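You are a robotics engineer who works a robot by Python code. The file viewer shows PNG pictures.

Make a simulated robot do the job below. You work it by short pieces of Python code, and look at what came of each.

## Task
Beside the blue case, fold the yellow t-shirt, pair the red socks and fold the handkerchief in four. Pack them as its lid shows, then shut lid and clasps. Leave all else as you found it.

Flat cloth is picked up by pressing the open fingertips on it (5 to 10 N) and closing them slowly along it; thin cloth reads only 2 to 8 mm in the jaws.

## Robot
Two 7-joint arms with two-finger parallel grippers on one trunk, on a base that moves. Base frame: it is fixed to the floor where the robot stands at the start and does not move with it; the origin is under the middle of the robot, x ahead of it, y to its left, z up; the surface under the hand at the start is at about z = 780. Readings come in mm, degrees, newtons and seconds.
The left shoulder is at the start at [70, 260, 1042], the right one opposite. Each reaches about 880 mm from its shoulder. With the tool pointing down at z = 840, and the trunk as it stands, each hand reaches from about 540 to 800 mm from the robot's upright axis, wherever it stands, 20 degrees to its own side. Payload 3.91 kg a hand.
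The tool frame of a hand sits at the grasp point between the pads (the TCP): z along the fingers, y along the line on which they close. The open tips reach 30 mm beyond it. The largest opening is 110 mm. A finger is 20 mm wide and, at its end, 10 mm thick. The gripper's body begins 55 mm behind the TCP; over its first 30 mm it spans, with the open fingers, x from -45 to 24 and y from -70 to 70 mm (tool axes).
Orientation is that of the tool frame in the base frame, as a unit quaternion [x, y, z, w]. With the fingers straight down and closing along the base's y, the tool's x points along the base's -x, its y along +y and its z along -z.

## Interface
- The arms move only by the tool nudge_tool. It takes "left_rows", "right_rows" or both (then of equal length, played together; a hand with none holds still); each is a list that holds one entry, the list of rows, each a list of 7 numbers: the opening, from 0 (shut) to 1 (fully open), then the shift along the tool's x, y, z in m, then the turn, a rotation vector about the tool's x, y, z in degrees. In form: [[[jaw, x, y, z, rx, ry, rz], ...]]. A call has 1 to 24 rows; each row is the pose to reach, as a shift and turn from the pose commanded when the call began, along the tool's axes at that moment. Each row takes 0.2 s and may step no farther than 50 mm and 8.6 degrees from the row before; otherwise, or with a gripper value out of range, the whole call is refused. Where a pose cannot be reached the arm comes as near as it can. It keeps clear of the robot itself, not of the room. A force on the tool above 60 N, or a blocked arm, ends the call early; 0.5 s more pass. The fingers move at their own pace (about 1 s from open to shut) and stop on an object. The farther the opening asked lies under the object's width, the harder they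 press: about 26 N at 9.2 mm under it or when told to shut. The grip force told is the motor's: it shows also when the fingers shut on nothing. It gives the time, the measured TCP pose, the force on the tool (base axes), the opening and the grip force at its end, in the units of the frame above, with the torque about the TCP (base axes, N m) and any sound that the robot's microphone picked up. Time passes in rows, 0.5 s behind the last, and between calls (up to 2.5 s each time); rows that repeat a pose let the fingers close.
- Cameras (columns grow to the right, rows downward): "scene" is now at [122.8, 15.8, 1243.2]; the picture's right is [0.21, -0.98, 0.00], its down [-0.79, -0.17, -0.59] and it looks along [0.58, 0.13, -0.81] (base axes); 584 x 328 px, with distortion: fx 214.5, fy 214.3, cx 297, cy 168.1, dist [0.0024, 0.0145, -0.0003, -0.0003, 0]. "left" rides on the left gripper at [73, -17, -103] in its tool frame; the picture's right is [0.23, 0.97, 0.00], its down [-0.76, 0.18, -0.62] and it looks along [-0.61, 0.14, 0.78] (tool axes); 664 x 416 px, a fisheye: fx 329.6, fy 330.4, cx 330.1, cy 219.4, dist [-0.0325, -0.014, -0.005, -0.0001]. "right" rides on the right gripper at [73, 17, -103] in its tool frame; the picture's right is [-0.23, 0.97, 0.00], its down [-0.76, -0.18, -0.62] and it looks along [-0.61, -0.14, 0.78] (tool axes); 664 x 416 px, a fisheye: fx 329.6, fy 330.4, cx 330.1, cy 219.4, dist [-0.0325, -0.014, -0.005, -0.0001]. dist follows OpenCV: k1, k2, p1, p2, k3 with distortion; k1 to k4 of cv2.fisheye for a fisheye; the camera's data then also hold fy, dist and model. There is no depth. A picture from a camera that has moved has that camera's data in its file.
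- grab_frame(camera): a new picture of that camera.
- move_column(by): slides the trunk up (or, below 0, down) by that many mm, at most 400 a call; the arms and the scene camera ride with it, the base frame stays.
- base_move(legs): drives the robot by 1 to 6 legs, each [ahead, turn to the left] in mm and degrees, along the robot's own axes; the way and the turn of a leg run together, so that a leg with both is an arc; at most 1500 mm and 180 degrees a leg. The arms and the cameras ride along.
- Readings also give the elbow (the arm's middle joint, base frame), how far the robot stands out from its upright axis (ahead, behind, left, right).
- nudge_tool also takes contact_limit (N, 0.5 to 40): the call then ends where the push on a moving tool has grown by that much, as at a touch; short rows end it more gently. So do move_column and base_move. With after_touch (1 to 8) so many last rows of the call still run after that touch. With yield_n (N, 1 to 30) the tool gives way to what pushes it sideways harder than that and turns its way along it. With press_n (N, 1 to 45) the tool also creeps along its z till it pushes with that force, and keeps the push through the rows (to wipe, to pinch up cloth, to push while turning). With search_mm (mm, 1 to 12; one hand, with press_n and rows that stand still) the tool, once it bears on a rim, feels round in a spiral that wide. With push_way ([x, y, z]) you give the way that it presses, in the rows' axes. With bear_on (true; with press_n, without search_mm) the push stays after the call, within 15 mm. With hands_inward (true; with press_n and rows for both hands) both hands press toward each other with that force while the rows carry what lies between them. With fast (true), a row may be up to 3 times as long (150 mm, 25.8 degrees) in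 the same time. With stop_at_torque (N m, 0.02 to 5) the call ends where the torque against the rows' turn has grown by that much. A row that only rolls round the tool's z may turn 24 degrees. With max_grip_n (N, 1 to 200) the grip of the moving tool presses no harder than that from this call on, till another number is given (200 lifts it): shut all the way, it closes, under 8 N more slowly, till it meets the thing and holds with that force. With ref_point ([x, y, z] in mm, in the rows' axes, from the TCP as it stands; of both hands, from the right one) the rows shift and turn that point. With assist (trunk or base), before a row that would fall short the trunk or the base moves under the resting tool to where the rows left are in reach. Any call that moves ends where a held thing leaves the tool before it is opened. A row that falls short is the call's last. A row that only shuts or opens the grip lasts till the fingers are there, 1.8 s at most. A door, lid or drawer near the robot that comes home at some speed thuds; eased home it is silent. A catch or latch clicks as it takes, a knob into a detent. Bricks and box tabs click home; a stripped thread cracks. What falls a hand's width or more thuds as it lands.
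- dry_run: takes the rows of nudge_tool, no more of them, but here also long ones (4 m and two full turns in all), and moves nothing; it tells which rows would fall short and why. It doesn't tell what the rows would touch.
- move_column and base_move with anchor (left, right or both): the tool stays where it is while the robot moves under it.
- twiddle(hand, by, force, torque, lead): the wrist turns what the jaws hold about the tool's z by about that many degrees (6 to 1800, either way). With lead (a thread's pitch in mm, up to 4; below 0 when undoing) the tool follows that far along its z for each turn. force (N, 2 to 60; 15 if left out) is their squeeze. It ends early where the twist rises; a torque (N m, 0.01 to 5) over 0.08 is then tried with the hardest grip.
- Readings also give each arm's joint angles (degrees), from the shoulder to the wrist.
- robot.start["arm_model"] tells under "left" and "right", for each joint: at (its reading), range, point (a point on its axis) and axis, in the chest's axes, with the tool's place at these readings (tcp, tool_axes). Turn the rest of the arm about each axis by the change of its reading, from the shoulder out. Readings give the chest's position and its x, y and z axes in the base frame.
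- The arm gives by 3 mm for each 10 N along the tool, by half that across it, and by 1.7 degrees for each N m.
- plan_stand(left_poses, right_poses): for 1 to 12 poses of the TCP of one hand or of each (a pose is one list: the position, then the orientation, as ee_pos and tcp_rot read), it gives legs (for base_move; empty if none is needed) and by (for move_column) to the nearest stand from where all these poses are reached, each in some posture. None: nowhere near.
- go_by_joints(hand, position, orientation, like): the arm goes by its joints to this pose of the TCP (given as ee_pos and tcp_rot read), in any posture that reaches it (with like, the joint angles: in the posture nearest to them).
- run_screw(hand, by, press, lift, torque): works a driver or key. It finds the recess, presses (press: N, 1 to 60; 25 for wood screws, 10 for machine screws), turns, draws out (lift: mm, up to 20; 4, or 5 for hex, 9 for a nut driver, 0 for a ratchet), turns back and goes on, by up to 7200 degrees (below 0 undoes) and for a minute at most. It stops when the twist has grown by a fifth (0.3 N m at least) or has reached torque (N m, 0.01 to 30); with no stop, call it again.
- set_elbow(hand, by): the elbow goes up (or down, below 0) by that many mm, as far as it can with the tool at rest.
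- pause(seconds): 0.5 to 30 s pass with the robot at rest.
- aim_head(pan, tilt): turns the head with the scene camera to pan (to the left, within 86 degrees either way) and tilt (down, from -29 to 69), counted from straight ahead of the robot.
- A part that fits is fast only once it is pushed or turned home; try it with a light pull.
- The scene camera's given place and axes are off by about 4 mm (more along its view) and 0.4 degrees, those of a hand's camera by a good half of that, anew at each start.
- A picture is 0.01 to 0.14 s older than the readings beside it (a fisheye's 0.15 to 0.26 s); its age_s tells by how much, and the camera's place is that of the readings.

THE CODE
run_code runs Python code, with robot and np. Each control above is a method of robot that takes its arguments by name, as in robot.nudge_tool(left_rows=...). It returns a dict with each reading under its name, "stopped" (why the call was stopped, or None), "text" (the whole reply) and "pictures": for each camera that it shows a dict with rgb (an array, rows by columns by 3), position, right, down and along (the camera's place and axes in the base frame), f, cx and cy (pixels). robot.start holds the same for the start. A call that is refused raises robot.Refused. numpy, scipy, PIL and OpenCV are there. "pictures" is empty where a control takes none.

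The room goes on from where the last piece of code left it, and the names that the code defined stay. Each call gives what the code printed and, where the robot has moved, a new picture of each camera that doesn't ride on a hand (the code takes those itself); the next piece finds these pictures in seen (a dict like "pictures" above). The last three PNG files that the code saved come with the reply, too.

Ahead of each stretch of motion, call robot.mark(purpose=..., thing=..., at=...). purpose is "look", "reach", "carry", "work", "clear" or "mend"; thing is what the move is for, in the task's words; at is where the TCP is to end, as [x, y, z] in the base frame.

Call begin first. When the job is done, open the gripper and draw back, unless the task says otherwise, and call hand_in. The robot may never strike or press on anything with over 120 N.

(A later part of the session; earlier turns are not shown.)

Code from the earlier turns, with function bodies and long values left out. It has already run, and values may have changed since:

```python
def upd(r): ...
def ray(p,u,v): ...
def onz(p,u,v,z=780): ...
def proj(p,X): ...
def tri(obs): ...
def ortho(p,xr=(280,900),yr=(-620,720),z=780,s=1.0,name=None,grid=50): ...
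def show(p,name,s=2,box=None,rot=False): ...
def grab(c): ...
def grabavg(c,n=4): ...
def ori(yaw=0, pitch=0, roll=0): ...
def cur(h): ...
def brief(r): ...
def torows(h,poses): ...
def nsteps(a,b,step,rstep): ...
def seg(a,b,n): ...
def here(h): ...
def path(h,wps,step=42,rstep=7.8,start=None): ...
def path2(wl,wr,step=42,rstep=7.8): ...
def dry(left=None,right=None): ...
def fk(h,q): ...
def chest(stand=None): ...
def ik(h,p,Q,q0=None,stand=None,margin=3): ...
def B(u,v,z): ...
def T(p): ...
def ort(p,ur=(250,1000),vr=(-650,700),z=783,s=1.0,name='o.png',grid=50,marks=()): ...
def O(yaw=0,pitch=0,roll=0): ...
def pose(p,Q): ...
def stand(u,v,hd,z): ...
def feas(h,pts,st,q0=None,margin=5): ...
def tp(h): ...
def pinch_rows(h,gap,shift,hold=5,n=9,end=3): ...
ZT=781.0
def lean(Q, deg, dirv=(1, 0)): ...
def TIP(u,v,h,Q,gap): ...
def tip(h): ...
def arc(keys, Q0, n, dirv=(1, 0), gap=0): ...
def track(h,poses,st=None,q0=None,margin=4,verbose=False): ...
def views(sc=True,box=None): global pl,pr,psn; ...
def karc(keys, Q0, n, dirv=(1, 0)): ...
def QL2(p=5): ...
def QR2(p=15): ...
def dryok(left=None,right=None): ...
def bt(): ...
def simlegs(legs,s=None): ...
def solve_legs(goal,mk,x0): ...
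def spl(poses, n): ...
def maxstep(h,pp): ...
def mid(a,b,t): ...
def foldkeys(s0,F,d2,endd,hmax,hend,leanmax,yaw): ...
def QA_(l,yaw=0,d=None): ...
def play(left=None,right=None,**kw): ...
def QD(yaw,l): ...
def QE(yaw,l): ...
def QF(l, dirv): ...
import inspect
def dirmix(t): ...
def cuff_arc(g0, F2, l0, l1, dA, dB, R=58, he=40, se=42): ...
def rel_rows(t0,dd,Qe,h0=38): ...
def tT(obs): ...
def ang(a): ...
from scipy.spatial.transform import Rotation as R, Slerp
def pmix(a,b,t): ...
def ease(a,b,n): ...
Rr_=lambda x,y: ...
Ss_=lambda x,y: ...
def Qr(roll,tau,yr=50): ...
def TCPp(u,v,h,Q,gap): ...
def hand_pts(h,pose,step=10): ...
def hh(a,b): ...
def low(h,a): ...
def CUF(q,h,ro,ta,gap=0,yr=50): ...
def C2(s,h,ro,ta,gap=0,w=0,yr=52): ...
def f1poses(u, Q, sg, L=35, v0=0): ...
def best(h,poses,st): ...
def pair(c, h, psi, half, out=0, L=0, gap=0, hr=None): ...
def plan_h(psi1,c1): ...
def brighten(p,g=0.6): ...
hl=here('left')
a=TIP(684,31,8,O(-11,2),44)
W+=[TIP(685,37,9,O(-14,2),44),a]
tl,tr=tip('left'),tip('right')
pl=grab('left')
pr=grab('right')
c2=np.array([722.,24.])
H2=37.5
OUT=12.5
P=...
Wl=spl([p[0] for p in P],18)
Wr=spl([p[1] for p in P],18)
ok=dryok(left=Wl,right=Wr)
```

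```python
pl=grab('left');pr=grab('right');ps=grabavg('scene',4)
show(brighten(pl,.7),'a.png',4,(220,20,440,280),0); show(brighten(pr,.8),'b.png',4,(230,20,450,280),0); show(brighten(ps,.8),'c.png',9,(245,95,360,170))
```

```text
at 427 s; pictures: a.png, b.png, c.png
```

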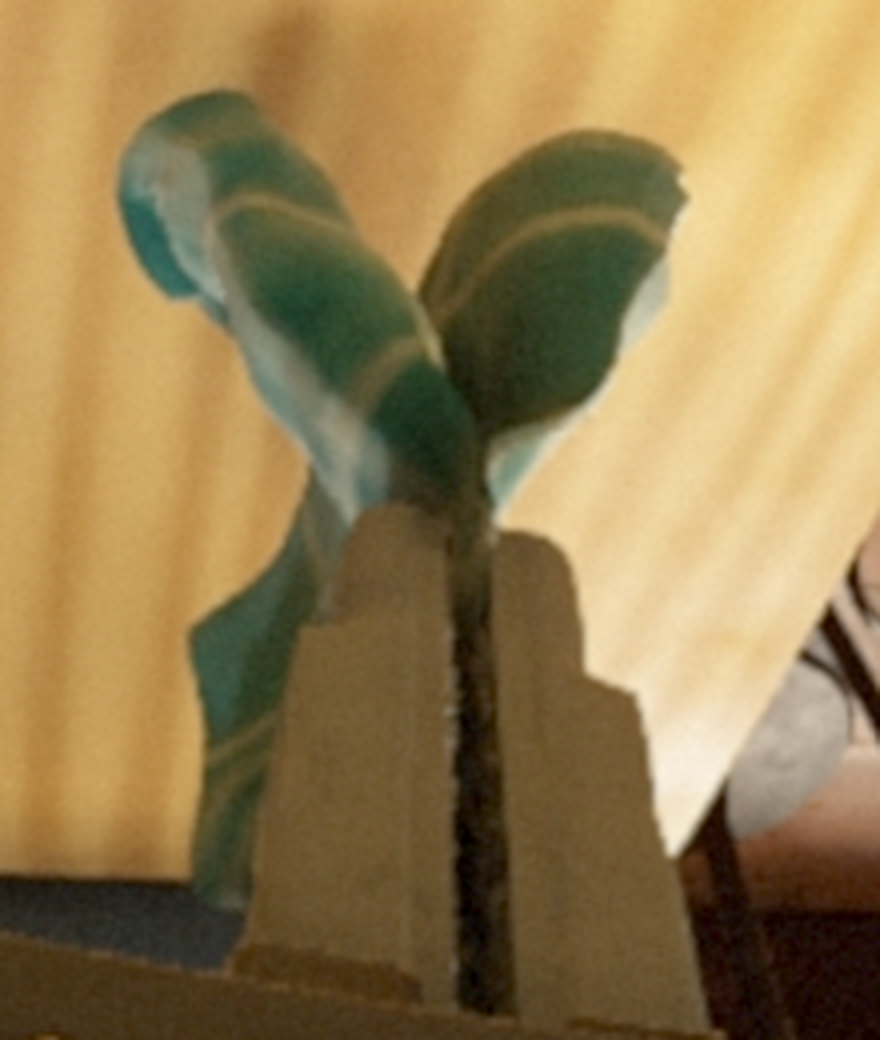

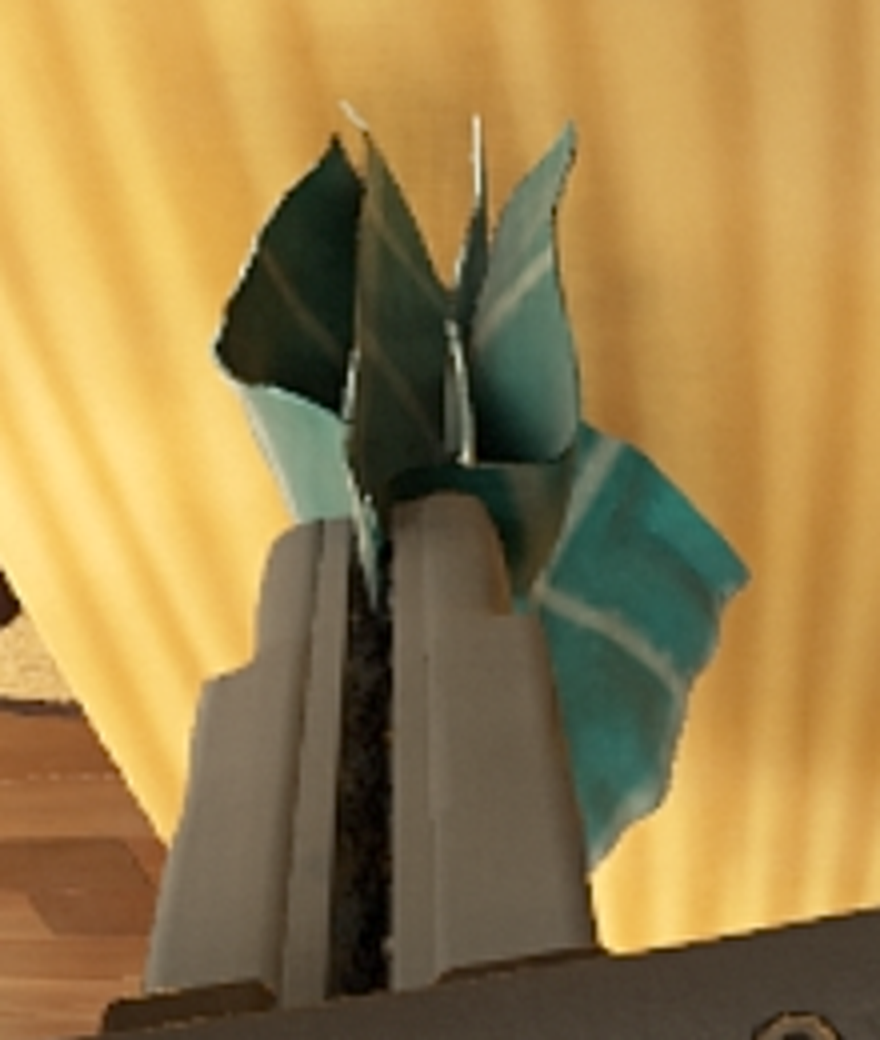

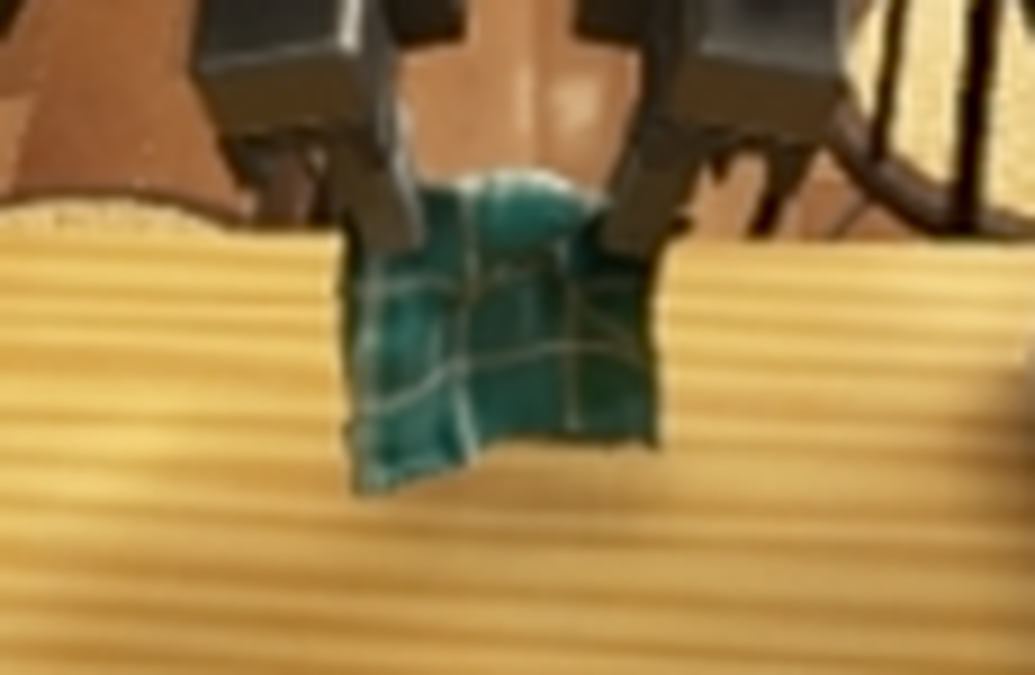

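```python
P=[(here('left'),here('right')),pair((812,68),132,0,H2,OUT,25),pair((835,74),126,0,H2,OUT,42)]
Wl=spl([p[0] for p in P],5); Wr=spl([p[1] for p in P],5)
P=[P[-1]]+[pair((u,74),h,0,H2,OUT,L) for u,h,L in [(812,98,42),(765,72,42),(712,38,41),(672,14,39)]]
Wl2=spl([p[0] for p in P],7); Wr2=spl([p[1] for p in P],7)
ok=dryok(left=Wl+Wl2,right=Wr+Wr2); print(ok,[round(low('right',w)) for w in Wr2])
if ok[0]:
    robot.mark(purpose='work',thing="handkerchief: lay it down folded in four",at=[float(x) for x in Wl2[-1][0]])
    r=play(left=Wl,right=Wr)
    pl=grab('left');pr=grab('right')
    show(brighten(pl,.7),'a.png',1.8); show(brighten(pr,.8),'b.png',1.8)
```

```text
(True, '') [101, 86, 72, 54, 34, 19, 6]
t=428.2 stopped=None
 left p=[781.6, 257.8, 929.3] q=[0.627, 0.685, 0.21, 0.305] F=[0.0, -0.3, -0.3] gap=2.9 grip=25.9 J=[107.8, 10.5, -119.8, 95.1, -42.9, -24.0, 75.3]
 right p=[797.9, 171.0, 929.1] q=[0.736, -0.568, 0.149, -0.337] F=[-0.5, 0.3, 0.0] gap=3.0 grip=12.9 J=[99.3, 15.0, -104.7, 94.9, -55.9, -30.3, 72.3]
  >left joints allow a turn about the tool's z of: [260.0, -110.0]
  >right joints allow a turn about the tool's z of: [110.0, -260.0]
at 429 s; pictures: scene, a.png, b.png
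```

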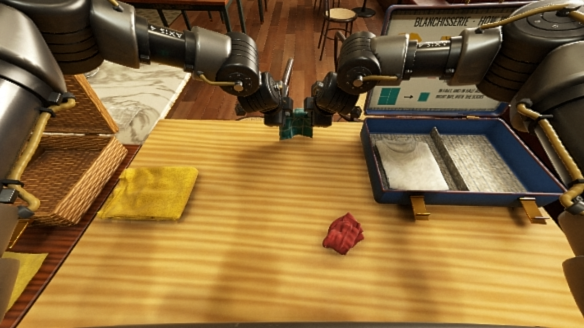

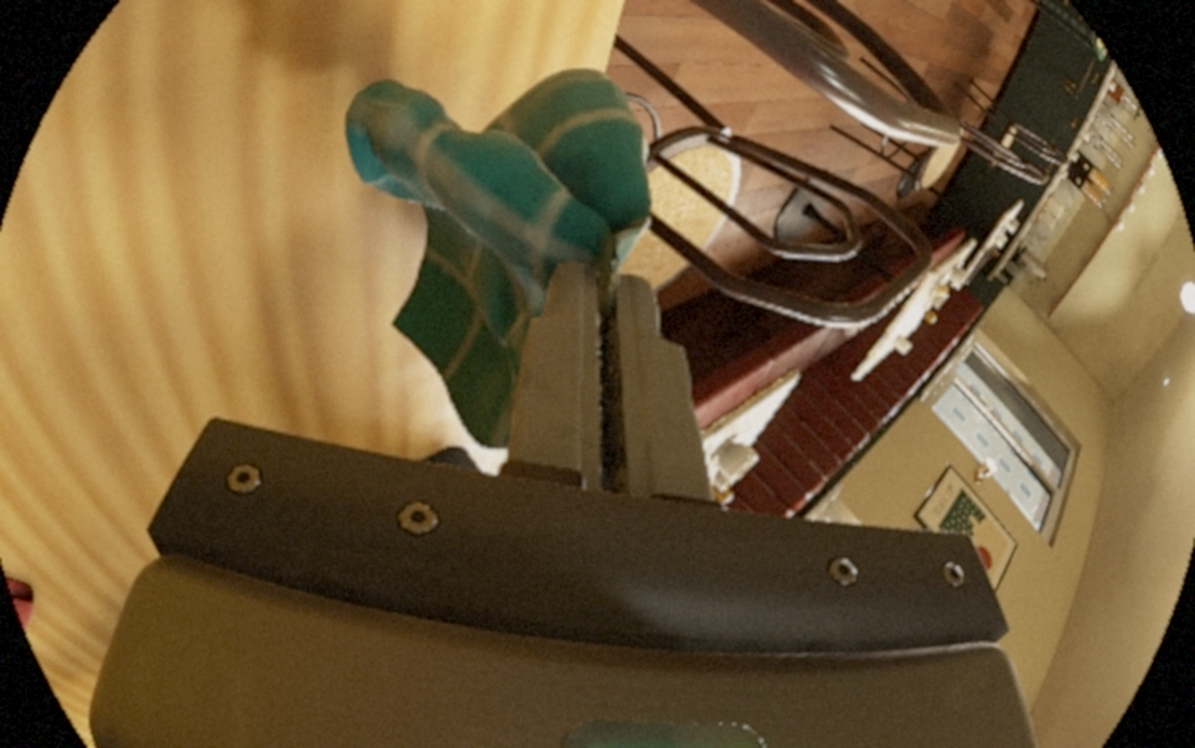

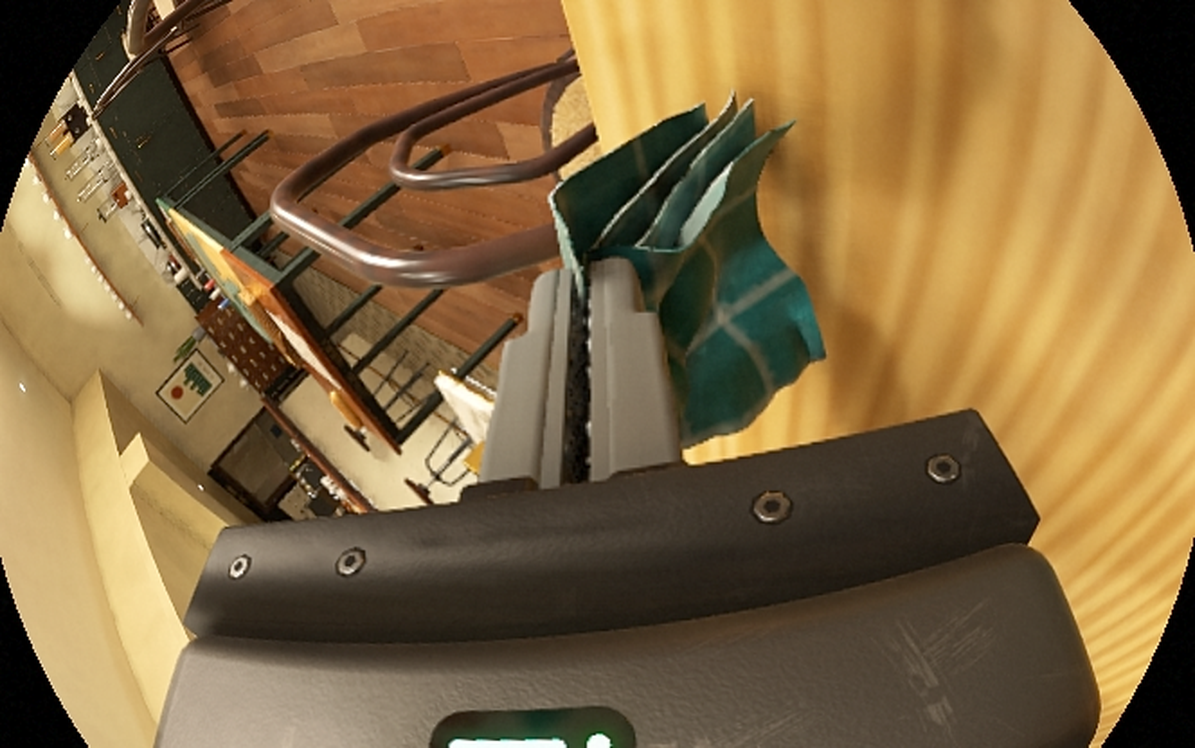

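```python
cn=tT([(pl,352/1.8,150/1.8),(pr,823/1.8,355/1.8)]); print(cn,tip('left'))
if cn[0][0]>tip('left')[0]-22:
    r=play(left=Wl2,right=Wr2)
    print(tip('left'),tip('right'))
    pl=grab('left');pr=grab('right')
    show(brighten(pl,.7),'a.png',1.8); show(brighten(pr,.8),'b.png',1.8)
```

```text
(array([801.3, 122.6,  44.5]), [array([ 0.7, -0.1]), array([0.5, 0.1])]) [834.1 111.8 126.5]
at 429 s; pictures: none, as the robot has not moved
```

```python
def pair2(u,h,L,dh,gap=0):
    a,b=pair((u,74),h+dh/2,0,H2,OUT,L,gap,hr=h-dh/2); return a,b
P=[(here('left'),here('right'))]+[pair2(*k) for k in [(832,96,45,12),(795,84,46,14),(748,70,45,12),(705,42,42,6),(672,14,39,0)]]
Wl2=spl([p[0] for p in P],7); Wr2=spl([p[1] for p in P],7)
ok=dryok(left=Wl2,right=Wr2); print(ok,[round(low('right',w)) for w in Wr2])
if ok[0]:
    r=play(left=Wl2,right=Wr2)
    print(tip('left'),tip('right'))
    pl=grab('left');pr=grab('right')
    show(brighten(pl,.7),'a.png',1.8); show(brighten(pr,.8),'b.png',1.8)
```

```text
(True, '') [89, 75, 67, 58, 42, 24, 6]
t=430.6 stopped=None
 left p=[623.3, 229.9, 817.4] q=[0.632, 0.695, 0.186, 0.289] F=[0.1, -0.2, -0.1] gap=2.7 grip=26.5 J=[98.8, 5.3, -125.3, 120.0, -53.5, -48.8, 101.9]
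 right p=[638.8, 142.0, 816.9] q=[0.743, -0.572, 0.136, -0.321] F=[0.0, 0.2, 0.7] gap=3.0 grip=12.8 J=[92.1, 7.3, -115.8, 120.0, -69.0, -51.4, 108.3]
  >left joints allow a turn about the tool's z of: [280.0, -70.0]
  >right joints allow a turn about the tool's z of: [60.0, -290.0]
[672.  111.7  13.5] [672.2  35.4  13.2]
at 431 s; pictures: scene, a.png, b.png
```

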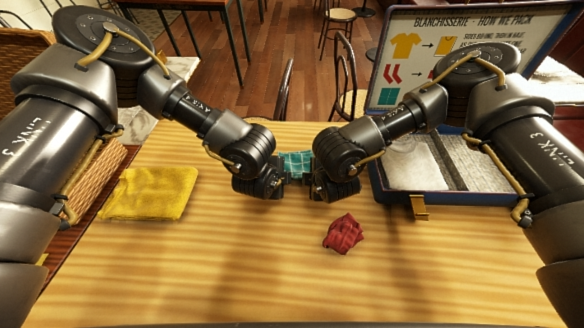

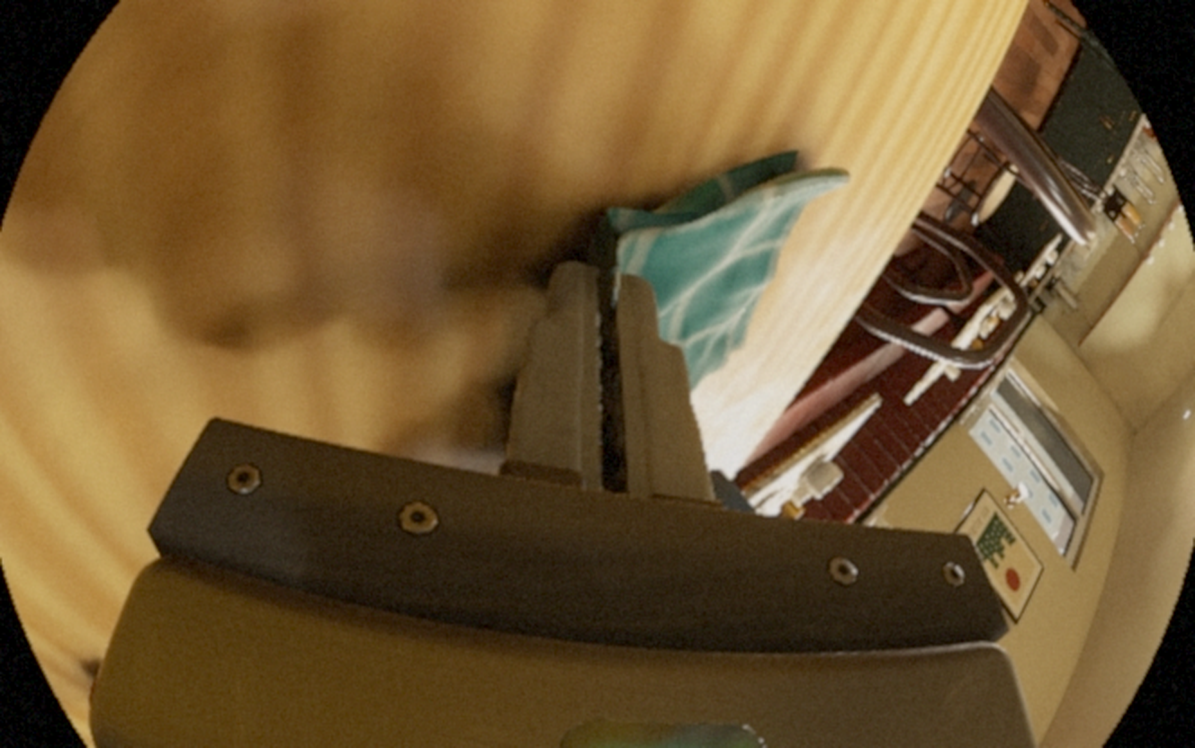

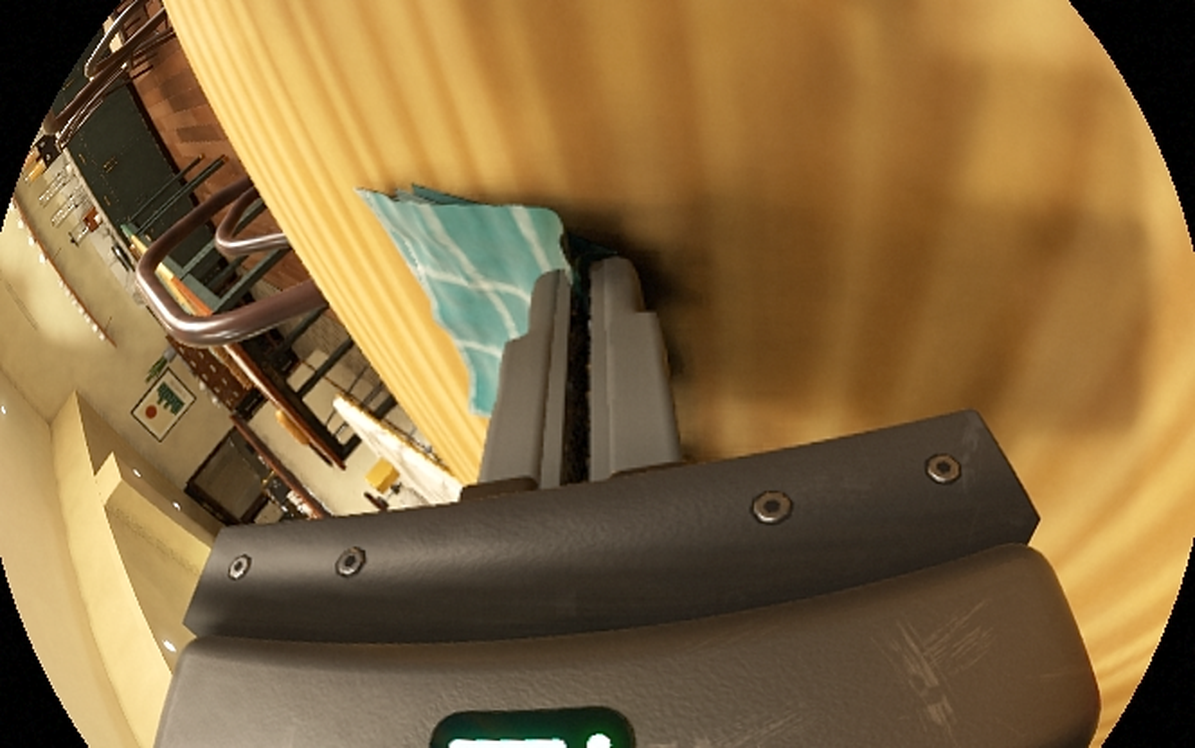

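```python
ks=[(670,15,38,9),(664,17,35,15),(654,16,29,20),(641,15,22,23),(628,15,16,23),(620,26,11,26)]
P=[pair((u,74),h,0,H2,OUT,L,g_) for u,h,L,g_ in ks]
P2=[P[-1],pair((635,74),80,0,H2+8,11,6,34),pair((680,74),150,0,H2+25,8,0,44)]
Wl=[p[0] for p in P]+spl([p[0] for p in P2],6); Wr=[p[1] for p in P]+spl([p[1] for p in P2],6)
ok=dryok(left=Wl,right=Wr); print(ok,[round(low('right',w)) for w in Wr])
if ok[0]:
    robot.mark(purpose='clear',thing="handkerchief: let go of the second fold",at=[float(x) for x in Wl[-1][0]])
    r=play(left=Wl,right=Wr)
    pl=grab('left');pr=grab('right');ps=grabavg('scene',4)
    ort(brighten(pl,.8),(610,830),(-30,190),786,4,'a.png',grid=20)
    ort(pr,(610,830),(-30,190),786,4,'b.png',grid=20)
    ort(ps,(610,830),(-30,190),786,4,'c.png',grid=20)
```

```text
(True, '') [4, 5, 4, 5, 7, 19, 36, 55, 75, 98, 122, 149]
t=433.6 stopped=None
 left p=[643.8, 257.0, 961.2] q=[0.642, 0.763, -0.045, 0.056] F=[-0.1, 0.1, 0.1] gap=43.6 grip=0.0 J=[116.3, 11.9, -114.3, 98.0, -59.1, 23.5, 86.5]
 right p=[668.7, 125.8, 961.0] q=[0.763, -0.643, -0.053, -0.044] F=[-0.2, -0.4, 0.0] gap=43.9 grip=0.0 J=[111.1, 14.0, -105.2, 97.7, -69.0, 19.6, 87.8]
  >left joints allow a turn about the tool's z of: [270.0, -90.0]
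  >right joints allow a turn about the tool's z of: [80.0, -270.0]
at 434 s; pictures: scene, a.png, b.png, c.png
```

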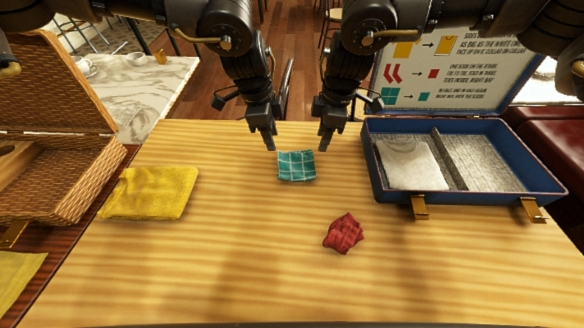

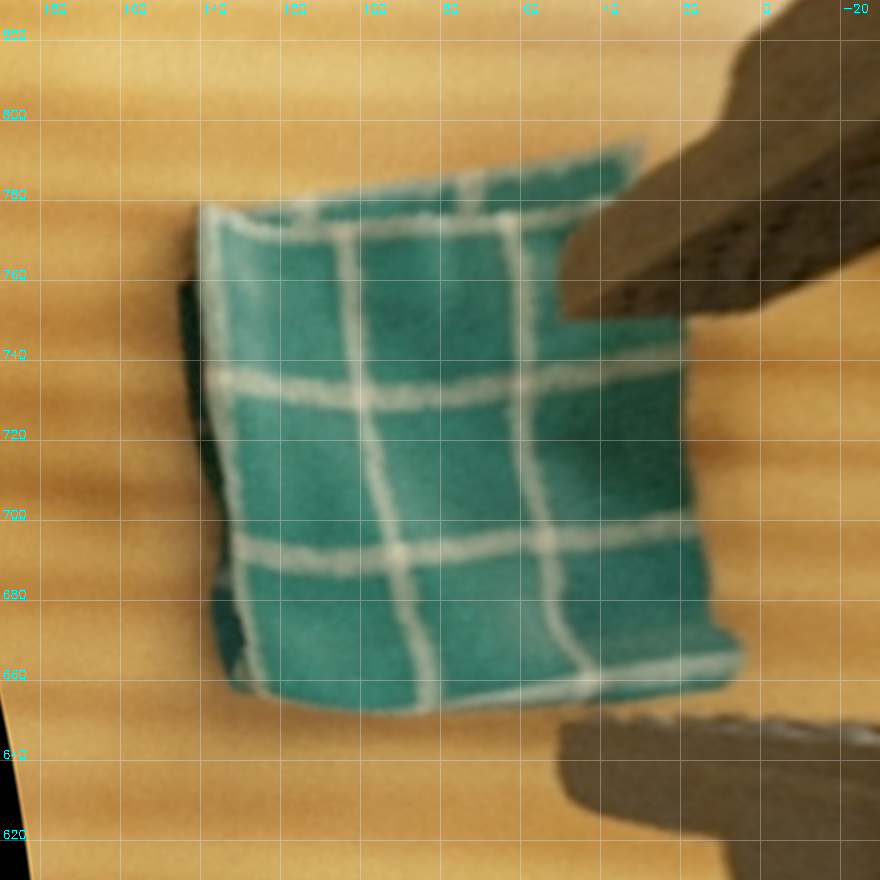

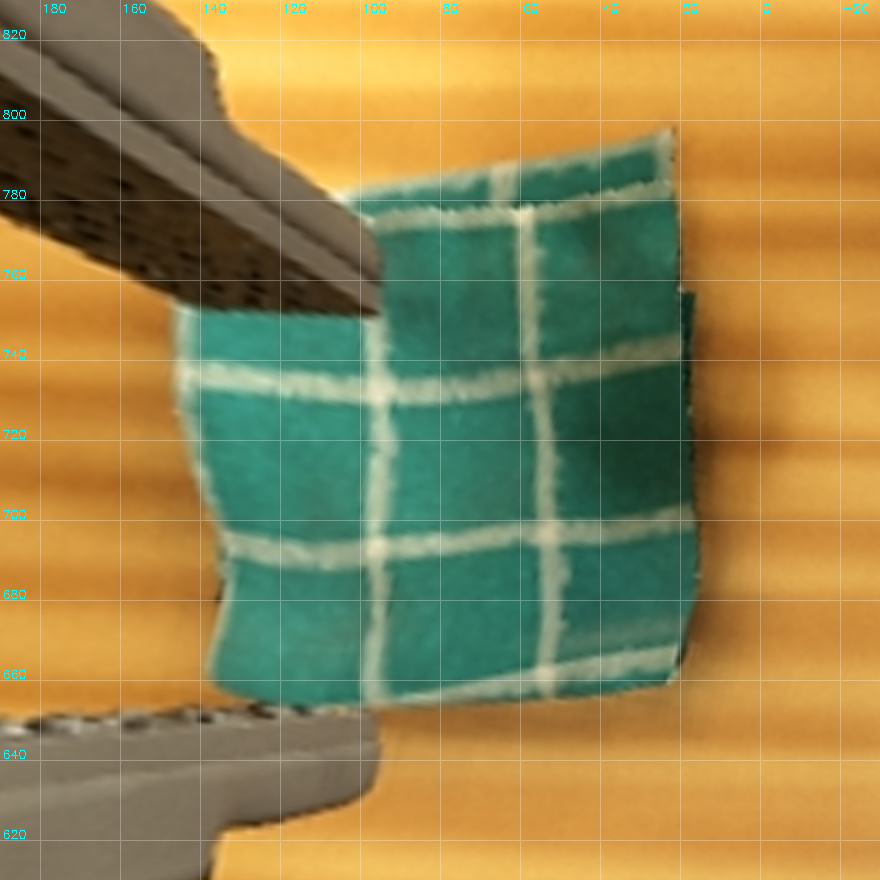

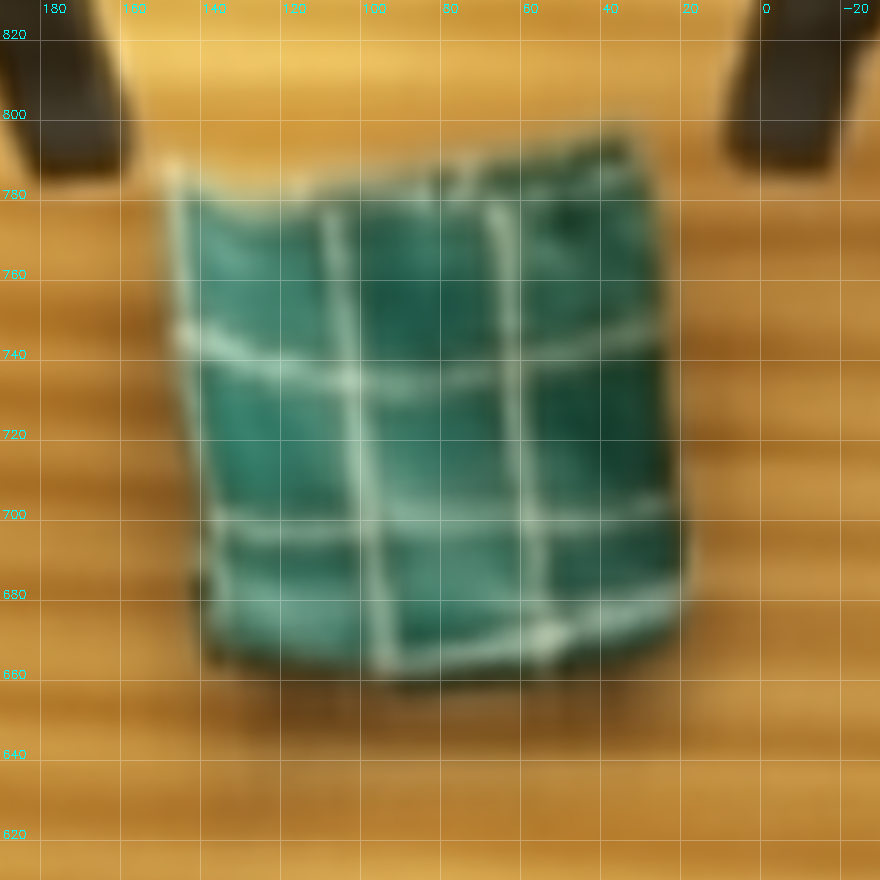

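```python
ps=grabavg('scene',8)
ort(ps,(470,740),(340,660),795,3.2,'a.png',grid=20)
ort(ps,(480,940),(-640,-120),800,2,'b.png',grid=20)
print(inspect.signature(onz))
b=bt()
for px in ((148,282.5),(124,310),(361,278)):
    q=T(onz(ps,px[0],px[1],0)); rel=R.from_euler('z',-b[2]-0.8,degrees=True).apply([q[0]-b[0],q[1]-b[1],0])
    print(rel[:2]+[-51.1,-223.7])
```

```text
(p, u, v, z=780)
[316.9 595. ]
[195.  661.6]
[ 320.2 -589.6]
at 434 s; pictures: a.png, b.png
```

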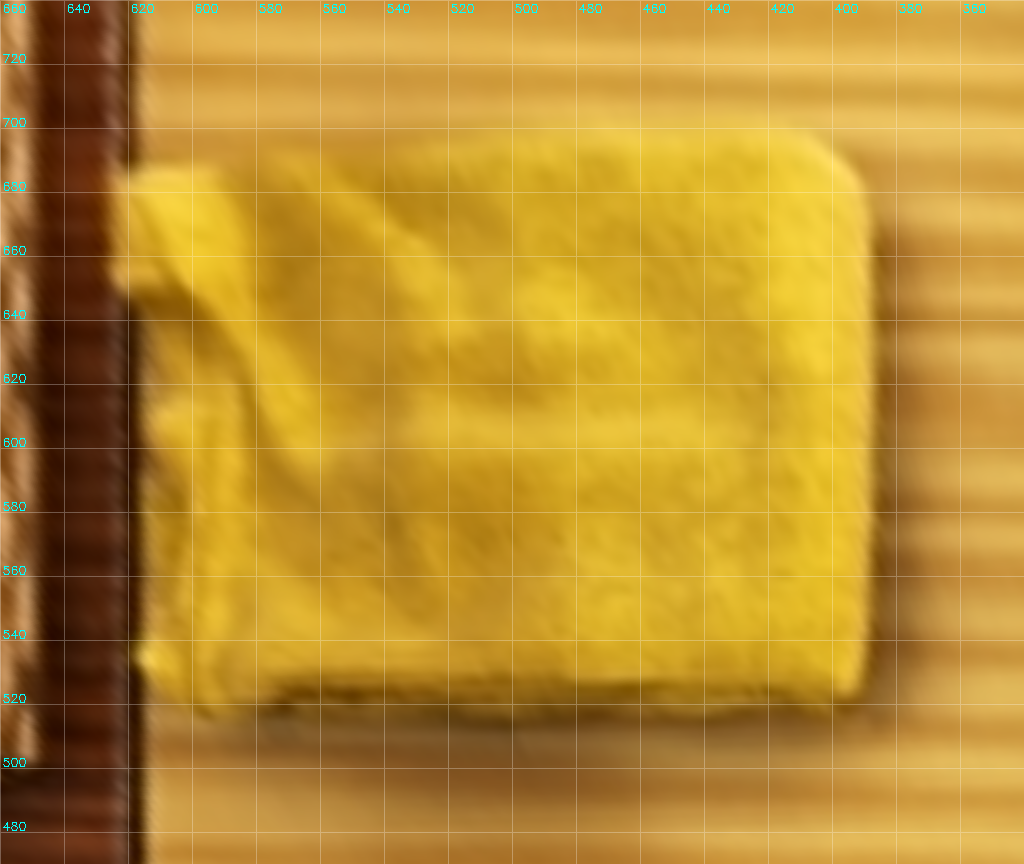

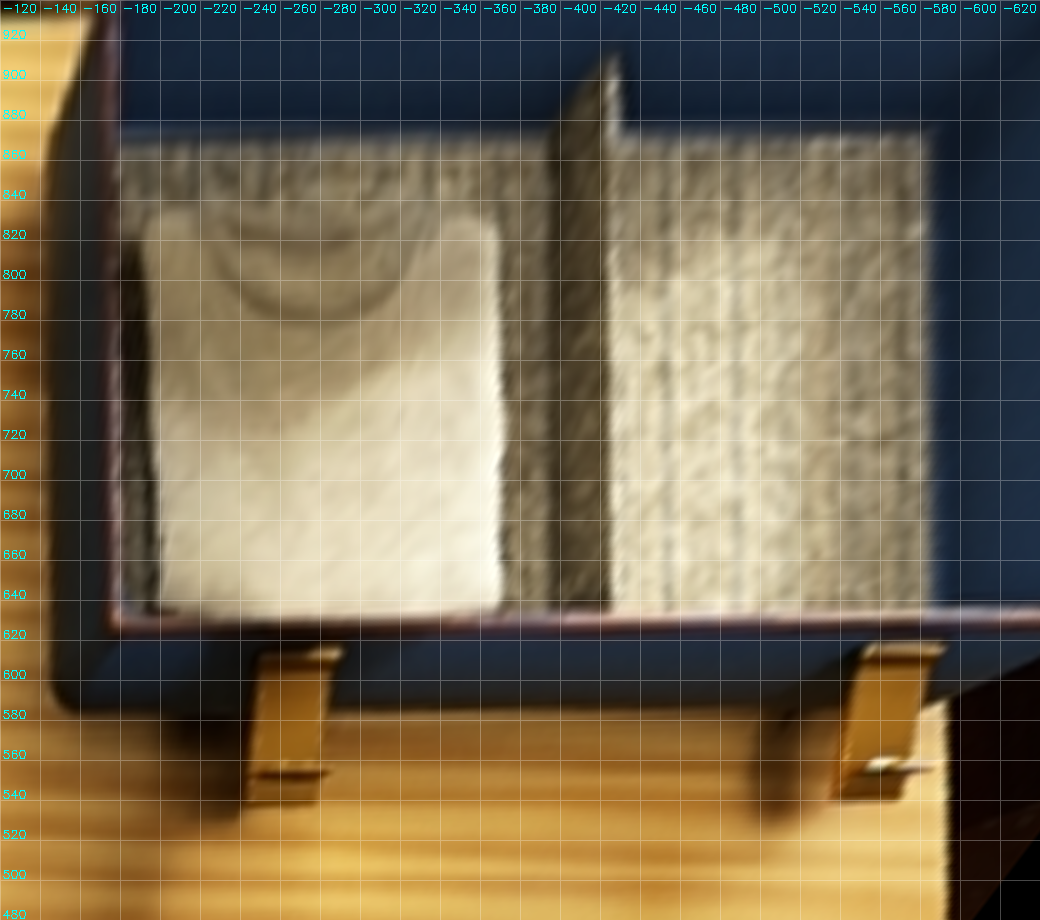

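```python
HS=59.5
def spair(c,h,psi,L=0,gap=0,ol=4,orr=16,half=None):
    # left: camera outward; right: camera towards the left hand
    half=HS if half is None else half
    c=np.array(c,float); s=ang(90+psi); d=ang(180+psi); a=c+half*s; b=c-half*s
    return (TIP(a[0],a[1],h,lean(O(-90+psi,ol),L,tuple(d)),gap), TIP(b[0],b[1],h,lean(O(270+psi,-orr),L,tuple(d)),gap))
Pg=[spair((601,390),100,-90,0,32),spair((601,390),3,-90,0,32),spair((601,405),3,-90),spair((601,420),140,-90),spair((601,420),270,-80),spair((601,400),290,-40),spair((601,380),290,0)]
print([round(hh(a,b)) for a,b in Pg])
for ub,vb,hd in ((60,370,0),(60,370,5),(30,370,0),(90,350,0),(60,300,5),(60,300,10),(100,300,10),(60,240,15),(100,240,15)):
    st=stand(ub,vb,hd,1134)
    print(ub,vb,hd,best('left',[p[0] for p in Pg],st)[1],best('right',[p[1] for p in Pg],st)[1])
Pl=[spair((700,-282),330,0,0),spair((850,-282),260,0,20),spair((740,-282),130,0,25),spair((640,-282),35,0,22),spair((615,-282),35,0,8)]
for ub,vb,hd in ((150,-282,0),(110,-282,0),(70,-282,0),(150,-200,-8),(120,-130,-15)):
    st=stand(ub,vb,hd,1134)
    print(ub,vb,hd,best('left',[p[0] for p in Pl],st)[1],best('right',[p[1] for p in Pl],st)[1])
```

```text
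[31, 31, 31, 31, 31, 31, 31]
60 370 0 [0, 0, 0, 0, 0, 0, 0] [0, 0, 0, 0, 0, 0, 0]
60 370 5 [2, 6, 0, 0, 0, 0, 0] [0, 0, 0, 0, 0, 0, 0]
30 370 0 [0, 0, 0, 0, 6, 0, 0] [0, 0, 0, 0, 0, 0, 0]
90 350 0 [0, 0, 0, 0, 0, 0, 0] [0, 0, 0, 0, 0, 0, 0]
60 300 5 [0, 0, 0, 0, 0, 0, 0] [0, 0, 0, 0, 0, 0, 0]
60 300 10 [0, 0, 0, 0, 3, 0, 0] [0, 0, 0, 0, 0, 0, 0]
100 300 10 [0, 0, 0, 0, 0, 0, 0] [0, 0, 0, 0, 0, 0, 0]
60 240 15 [1, 6, 0, 0, 15, 0, 0] [0, 0, 0, 0, 0, 0, 0]
100 240 15 [0, 0, 0, 0, 0, 0, 0] [0, 0, 0, 0, 0, 0, 0]
150 -282 0 [0, 0, 0, 0, 0] [0, 0, 0, 0, 0]
110 -282 0 [0, 0, 0, 0, 0] [0, 0, 0, 0, 0]
70 -282 0 [3, 17, 0, 0, 0] [0, 0, 0, 0, 0]
150 -200 -8 [0, 0, 0, 0, 0] [0, 0, 0, 0, 0]
120 -130 -15 [0, 0, 0, 0, 0] [0, 0, 0, 0, 0]
at 434 s; pictures: none, as the robot has not moved
```

```python
Pg2=[spair((601,390),100,-90,0,32),spair((601,390),3,-90,0,32),spair((601,405),3,-90),spair((598,410),140,-90),spair((590,400),265,-75),spair((590,380),290,-30),spair((590,360),290,15)]
for ub,vb,hd in ((110,200,18),(110,200,22),(120,160,24),(120,160,28),(130,120,28),(140,90,32),(162,61,34),(162,61,38)):
    st=stand(ub,vb,hd,1134)
    bl=best('left',[p[0] for p in Pg2],st); br=best('right',[p[1] for p in Pg2],st)
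    print(ub,vb,hd,bl[1],br[1])
```

```text
110 200 18 [0, 0, 0, 0, 0, 0, 0] [0, 0, 0, 0, 0, 0, 0]
110 200 22 [0, 0, 0, 0, 0, 0, 0] [0, 0, 0, 0, 0, 0, 0]
120 160 24 [0, 0, 0, 0, 0, 0, 0] [0, 0, 0, 0, 0, 0, 0]
120 160 28 [10, 14, 9, 2, 2, 0, 0] [0, 0, 0, 0, 0, 0, 0]
130 120 28 [0, 0, 0, 0, 0, 0, 0] [0, 0, 0, 0, 0, 0, 0]
140 90 32 [0, 4, 1, 0, 1, 0, 0] [0, 0, 0, 0, 0, 0, 0]
162 61 34 [0, 0, 0, 0, 0, 0, 0] [0, 0, 6, 6, 0, 0, 0]
162 61 38 [15, 19, 17, 11, 12, 0, 0] [0, 0, 0, 0, 0, 0, 0]
at 434 s; pictures: none, as the robot has not moved
```

```python
def relto(pose,st_from,st_to=None):
    # pose as seen from stand st_from (table coords) re-expressed for the present stand
    if st_to is None: st_to=bt()
    o1=B(st_from[0],st_from[1],0); o2=B(st_to[0],st_to[1],0)
    Rz=R.from_euler('z',st_to[2]-st_from[2],degrees=True)
    return (o2+Rz.apply(pose[0]-o1),Rz*pose[1],pose[2])
def drypairs(P,st,n0=6):
    Lp=[relto(p[0],st) for p in P]; Rp=[relto(p[1],st) for p in P]
    Wl=ease(here('left'),Lp[0],n0); Wr=ease(here('right'),Rp[0],n0)
    for i in range(1,len(P)):
        Wl+=ease(Lp[i-1],Lp[i],2); Wr+=ease(Rp[i-1],Rp[i],2)
    return dryok(left=Wl,right=Wr)
pre=[spair((601,390),150,-30,0,32,half=90),spair((601,390),130,-70,0,32,half=75)]
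for st in ((162,61,33),(145,90,30),(130,120,27),(120,160,23),(100,240,15)):
    print(st,drypairs(pre+Pg2,st))
```

```text
(162, 61, 33) (False, 'left hand would fall short: row 8 (row 8: the arm would meet the other arm; short by 6.0 mm and 4.0 degrees; another posture of the arm reaches the last pose; with assist | right hand would fall short: row 8 (row 8: the arm would meet the other arm; short by 6.0 mm and 4.0 degrees; another posture of the arm reaches the last pose; with assis')
(145, 90, 30) (True, '')
(130, 120, 27) (True, '')
(120, 160, 23) (False, 'left hand would fall short: row 10 (row 10: the arm would meet the other arm; short by 9.0 mm and 4.0 degrees; another posture of the arm reaches the last pose; with assi | right hand would fall short: row 16, 17, 18 (row 16: the arm would meet the other arm; short by 17.0 mm and 0.0 degrees; another posture of the arm reaches the last pose;')
(100, 240, 15) (False, 'right hand would fall short: row 22 (row 22: joint 5, 7 at its end (1 is at the shoulder); short by 6.0 mm and 85.0 degrees; another posture of the arm reaches the last p')
at 434 s; pictures: scene
```

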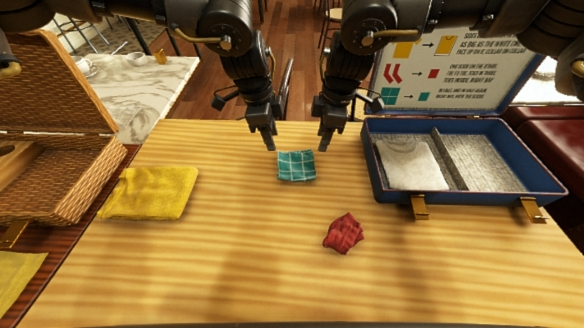

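```python
robot.mark(purpose='reach',thing="yellow t-shirt: fold end",at=[float(x) for x in B(660,390,ZT+180)])
r=robot.base_move(legs=[[0,31.3]]); upd(r); brief(r); print(bt(),tip('left'),tip('right'))
pl=grabavg('left',3);pr=grab('right');ps=grabavg('scene',4)
ort(pl,(480,730),(350,650),795,3.4,'a.png',grid=20)
ort(pr,(480,730),(350,650),795,3.4,'b.png',grid=20)
show(pr,'c.png',1.8)
```

```text
t=435.6 stopped=None
 left p=[484.6, 490.1, 961.6] q=[0.414, 0.907, -0.027, 0.066] F=[0.0, -0.3, -0.2] gap=43.6 grip=0.0 J=[116.3, 11.9, -114.2, 98.1, -59.2, 23.3, 86.6]
 right p=[573.3, 390.6, 961.1] q=[0.908, -0.414, -0.064, -0.029] F=[0.0, -0.3, 0.2] gap=43.9 grip=0.1 J=[111.1, 14.0, -105.1, 97.9, -69.1, 19.3, 88.0]
[153.4  58.1  33.2] [564.7 394.9 150.9] [630.2 288.7 150.4]
at 436 s; pictures: scene, a.png, b.png, c.png
```

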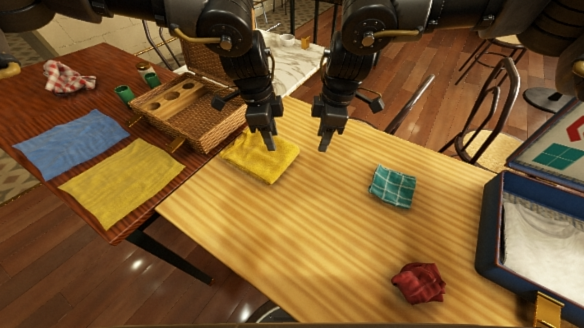

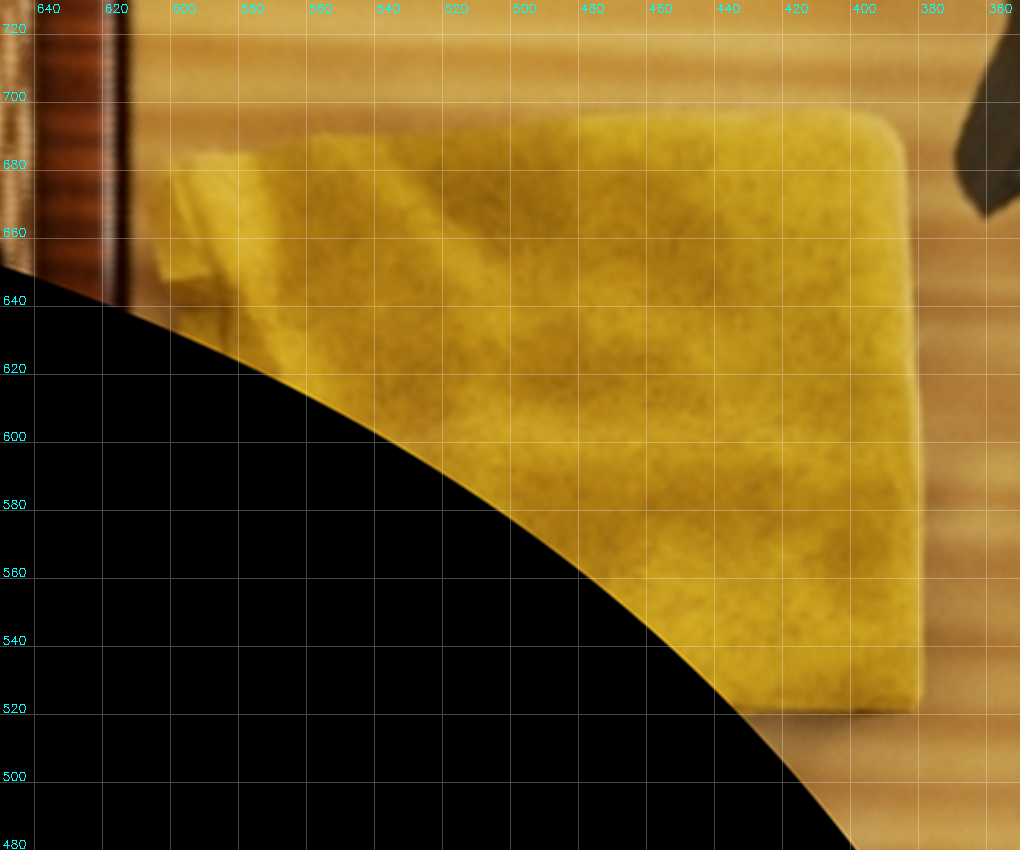

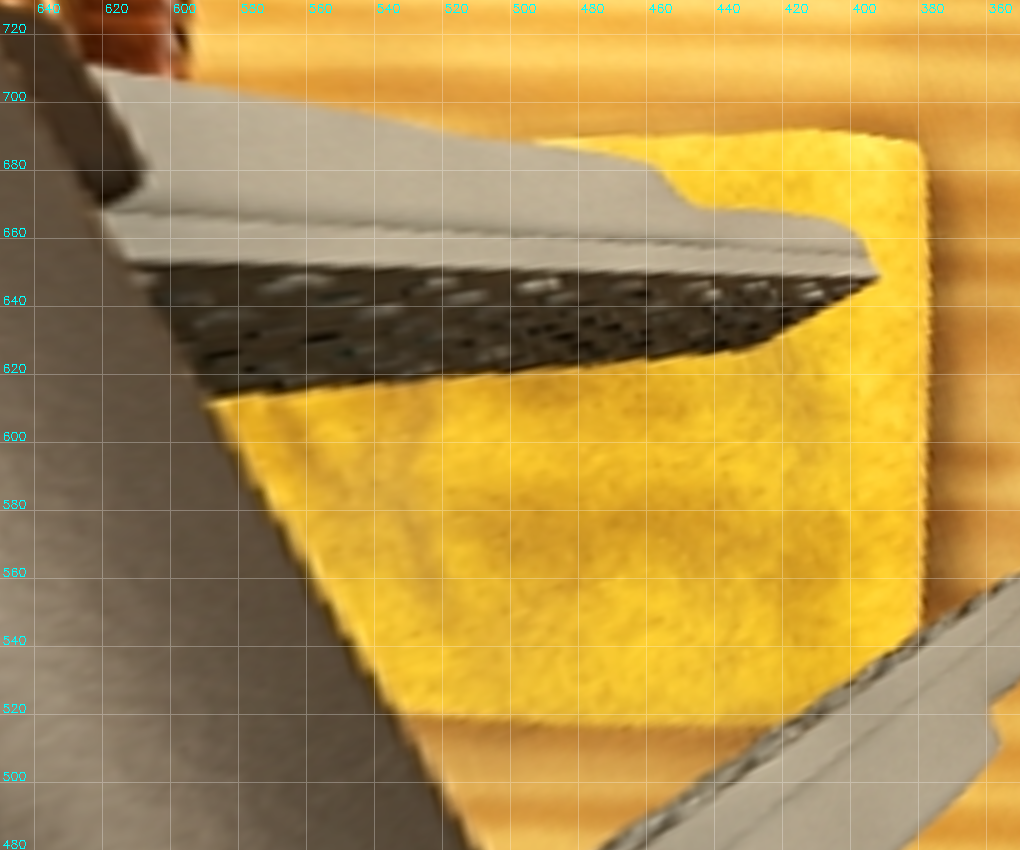

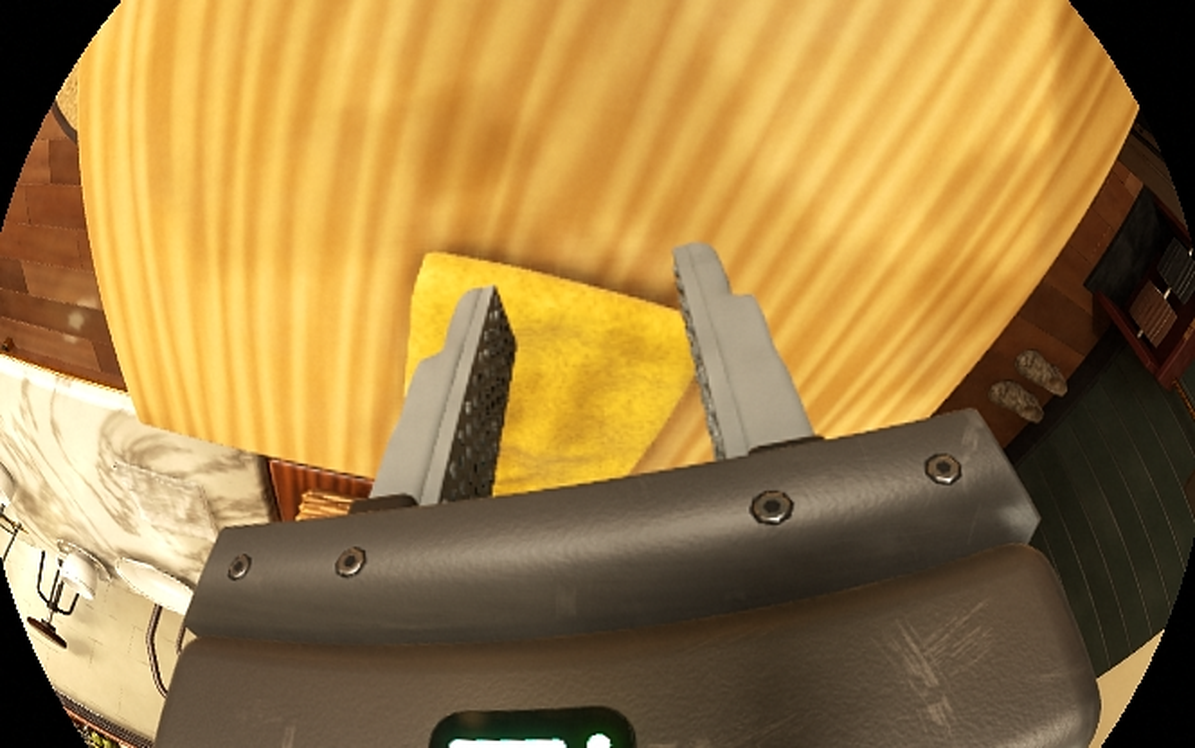

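```python
HS=60.5
def mkpick(ol,orr,side=0):
    def sp(c,h,psi,gap=0,half=None,L=0): return spair(c,h,psi,L+side,gap,ol,orr,half)
    A=[(here('left'),here('right')),(TIP(645,420,140,O(-105,5),38),TIP(575,300,140,O(145,-4),38)),(TIP(678,405,110,O(-155,ol),32),TIP(530,350,110,O(170,-orr),32)),sp((604.5,386),70,-90,30,HS+5),sp((604.5,386),24,-90,30)]
    return A,sp
for ol,orr,side in ((3,16,0),(3,20,0),(5,18,0),(0,20,0)):
    A,sp=mkpick(ol,orr,side)
    Wl=spl([p[0] for p in A],18); Wr=spl([p[1] for p in A],18)
    E=[sp((604.5,386),3,-90,30),sp((604.5,400),3,-90),sp((604,402),50,-90),sp((602,402),100,-90),sp((600,402),150,-90),sp((598,402),200,-88)]
    print(ol,orr,dryok(left=Wl+[p[0] for p in E],right=Wr+[p[1] for p in E]))
```

```text
3 16 (True, '')
3 20 (False, 'left hand would fall short: row 8 (row 8: the arm would meet the other arm; short by 10.0 mm and 11.0 degrees; another posture of the arm reaches the last pose; with assi | right hand would fall short: row 8 (row 8: the arm would meet the other arm; short by 19.0 mm and 6.0 degrees; the last pose is in reach with the trunk moved by 250.0 mm;')
5 18 (False, 'left hand would fall short: row 7, 8 (row 7: the arm would meet the other arm; short by 5.0 mm and 5.0 degrees; another posture of the arm reaches the last pose; with ass | right hand would fall short: row 8 (row 8: the arm would meet the other arm; short by 19.0 mm and 6.0 degrees; no clear posture reaches the last pose from here; it does w')
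0 20 (False, 'left hand would fall short: row 10 (row 10: the arm would meet the other arm; short by 8.0 mm and 7.0 degrees; another posture of the arm reaches the last pose; with assi | right hand would fall short: row 22, 23, 24 (row 22: the arm would meet the other arm; short by 39.0 mm and 0.0 degrees; the last pose is in reach with the trunk moved by')
at 436 s; pictures: scene
```

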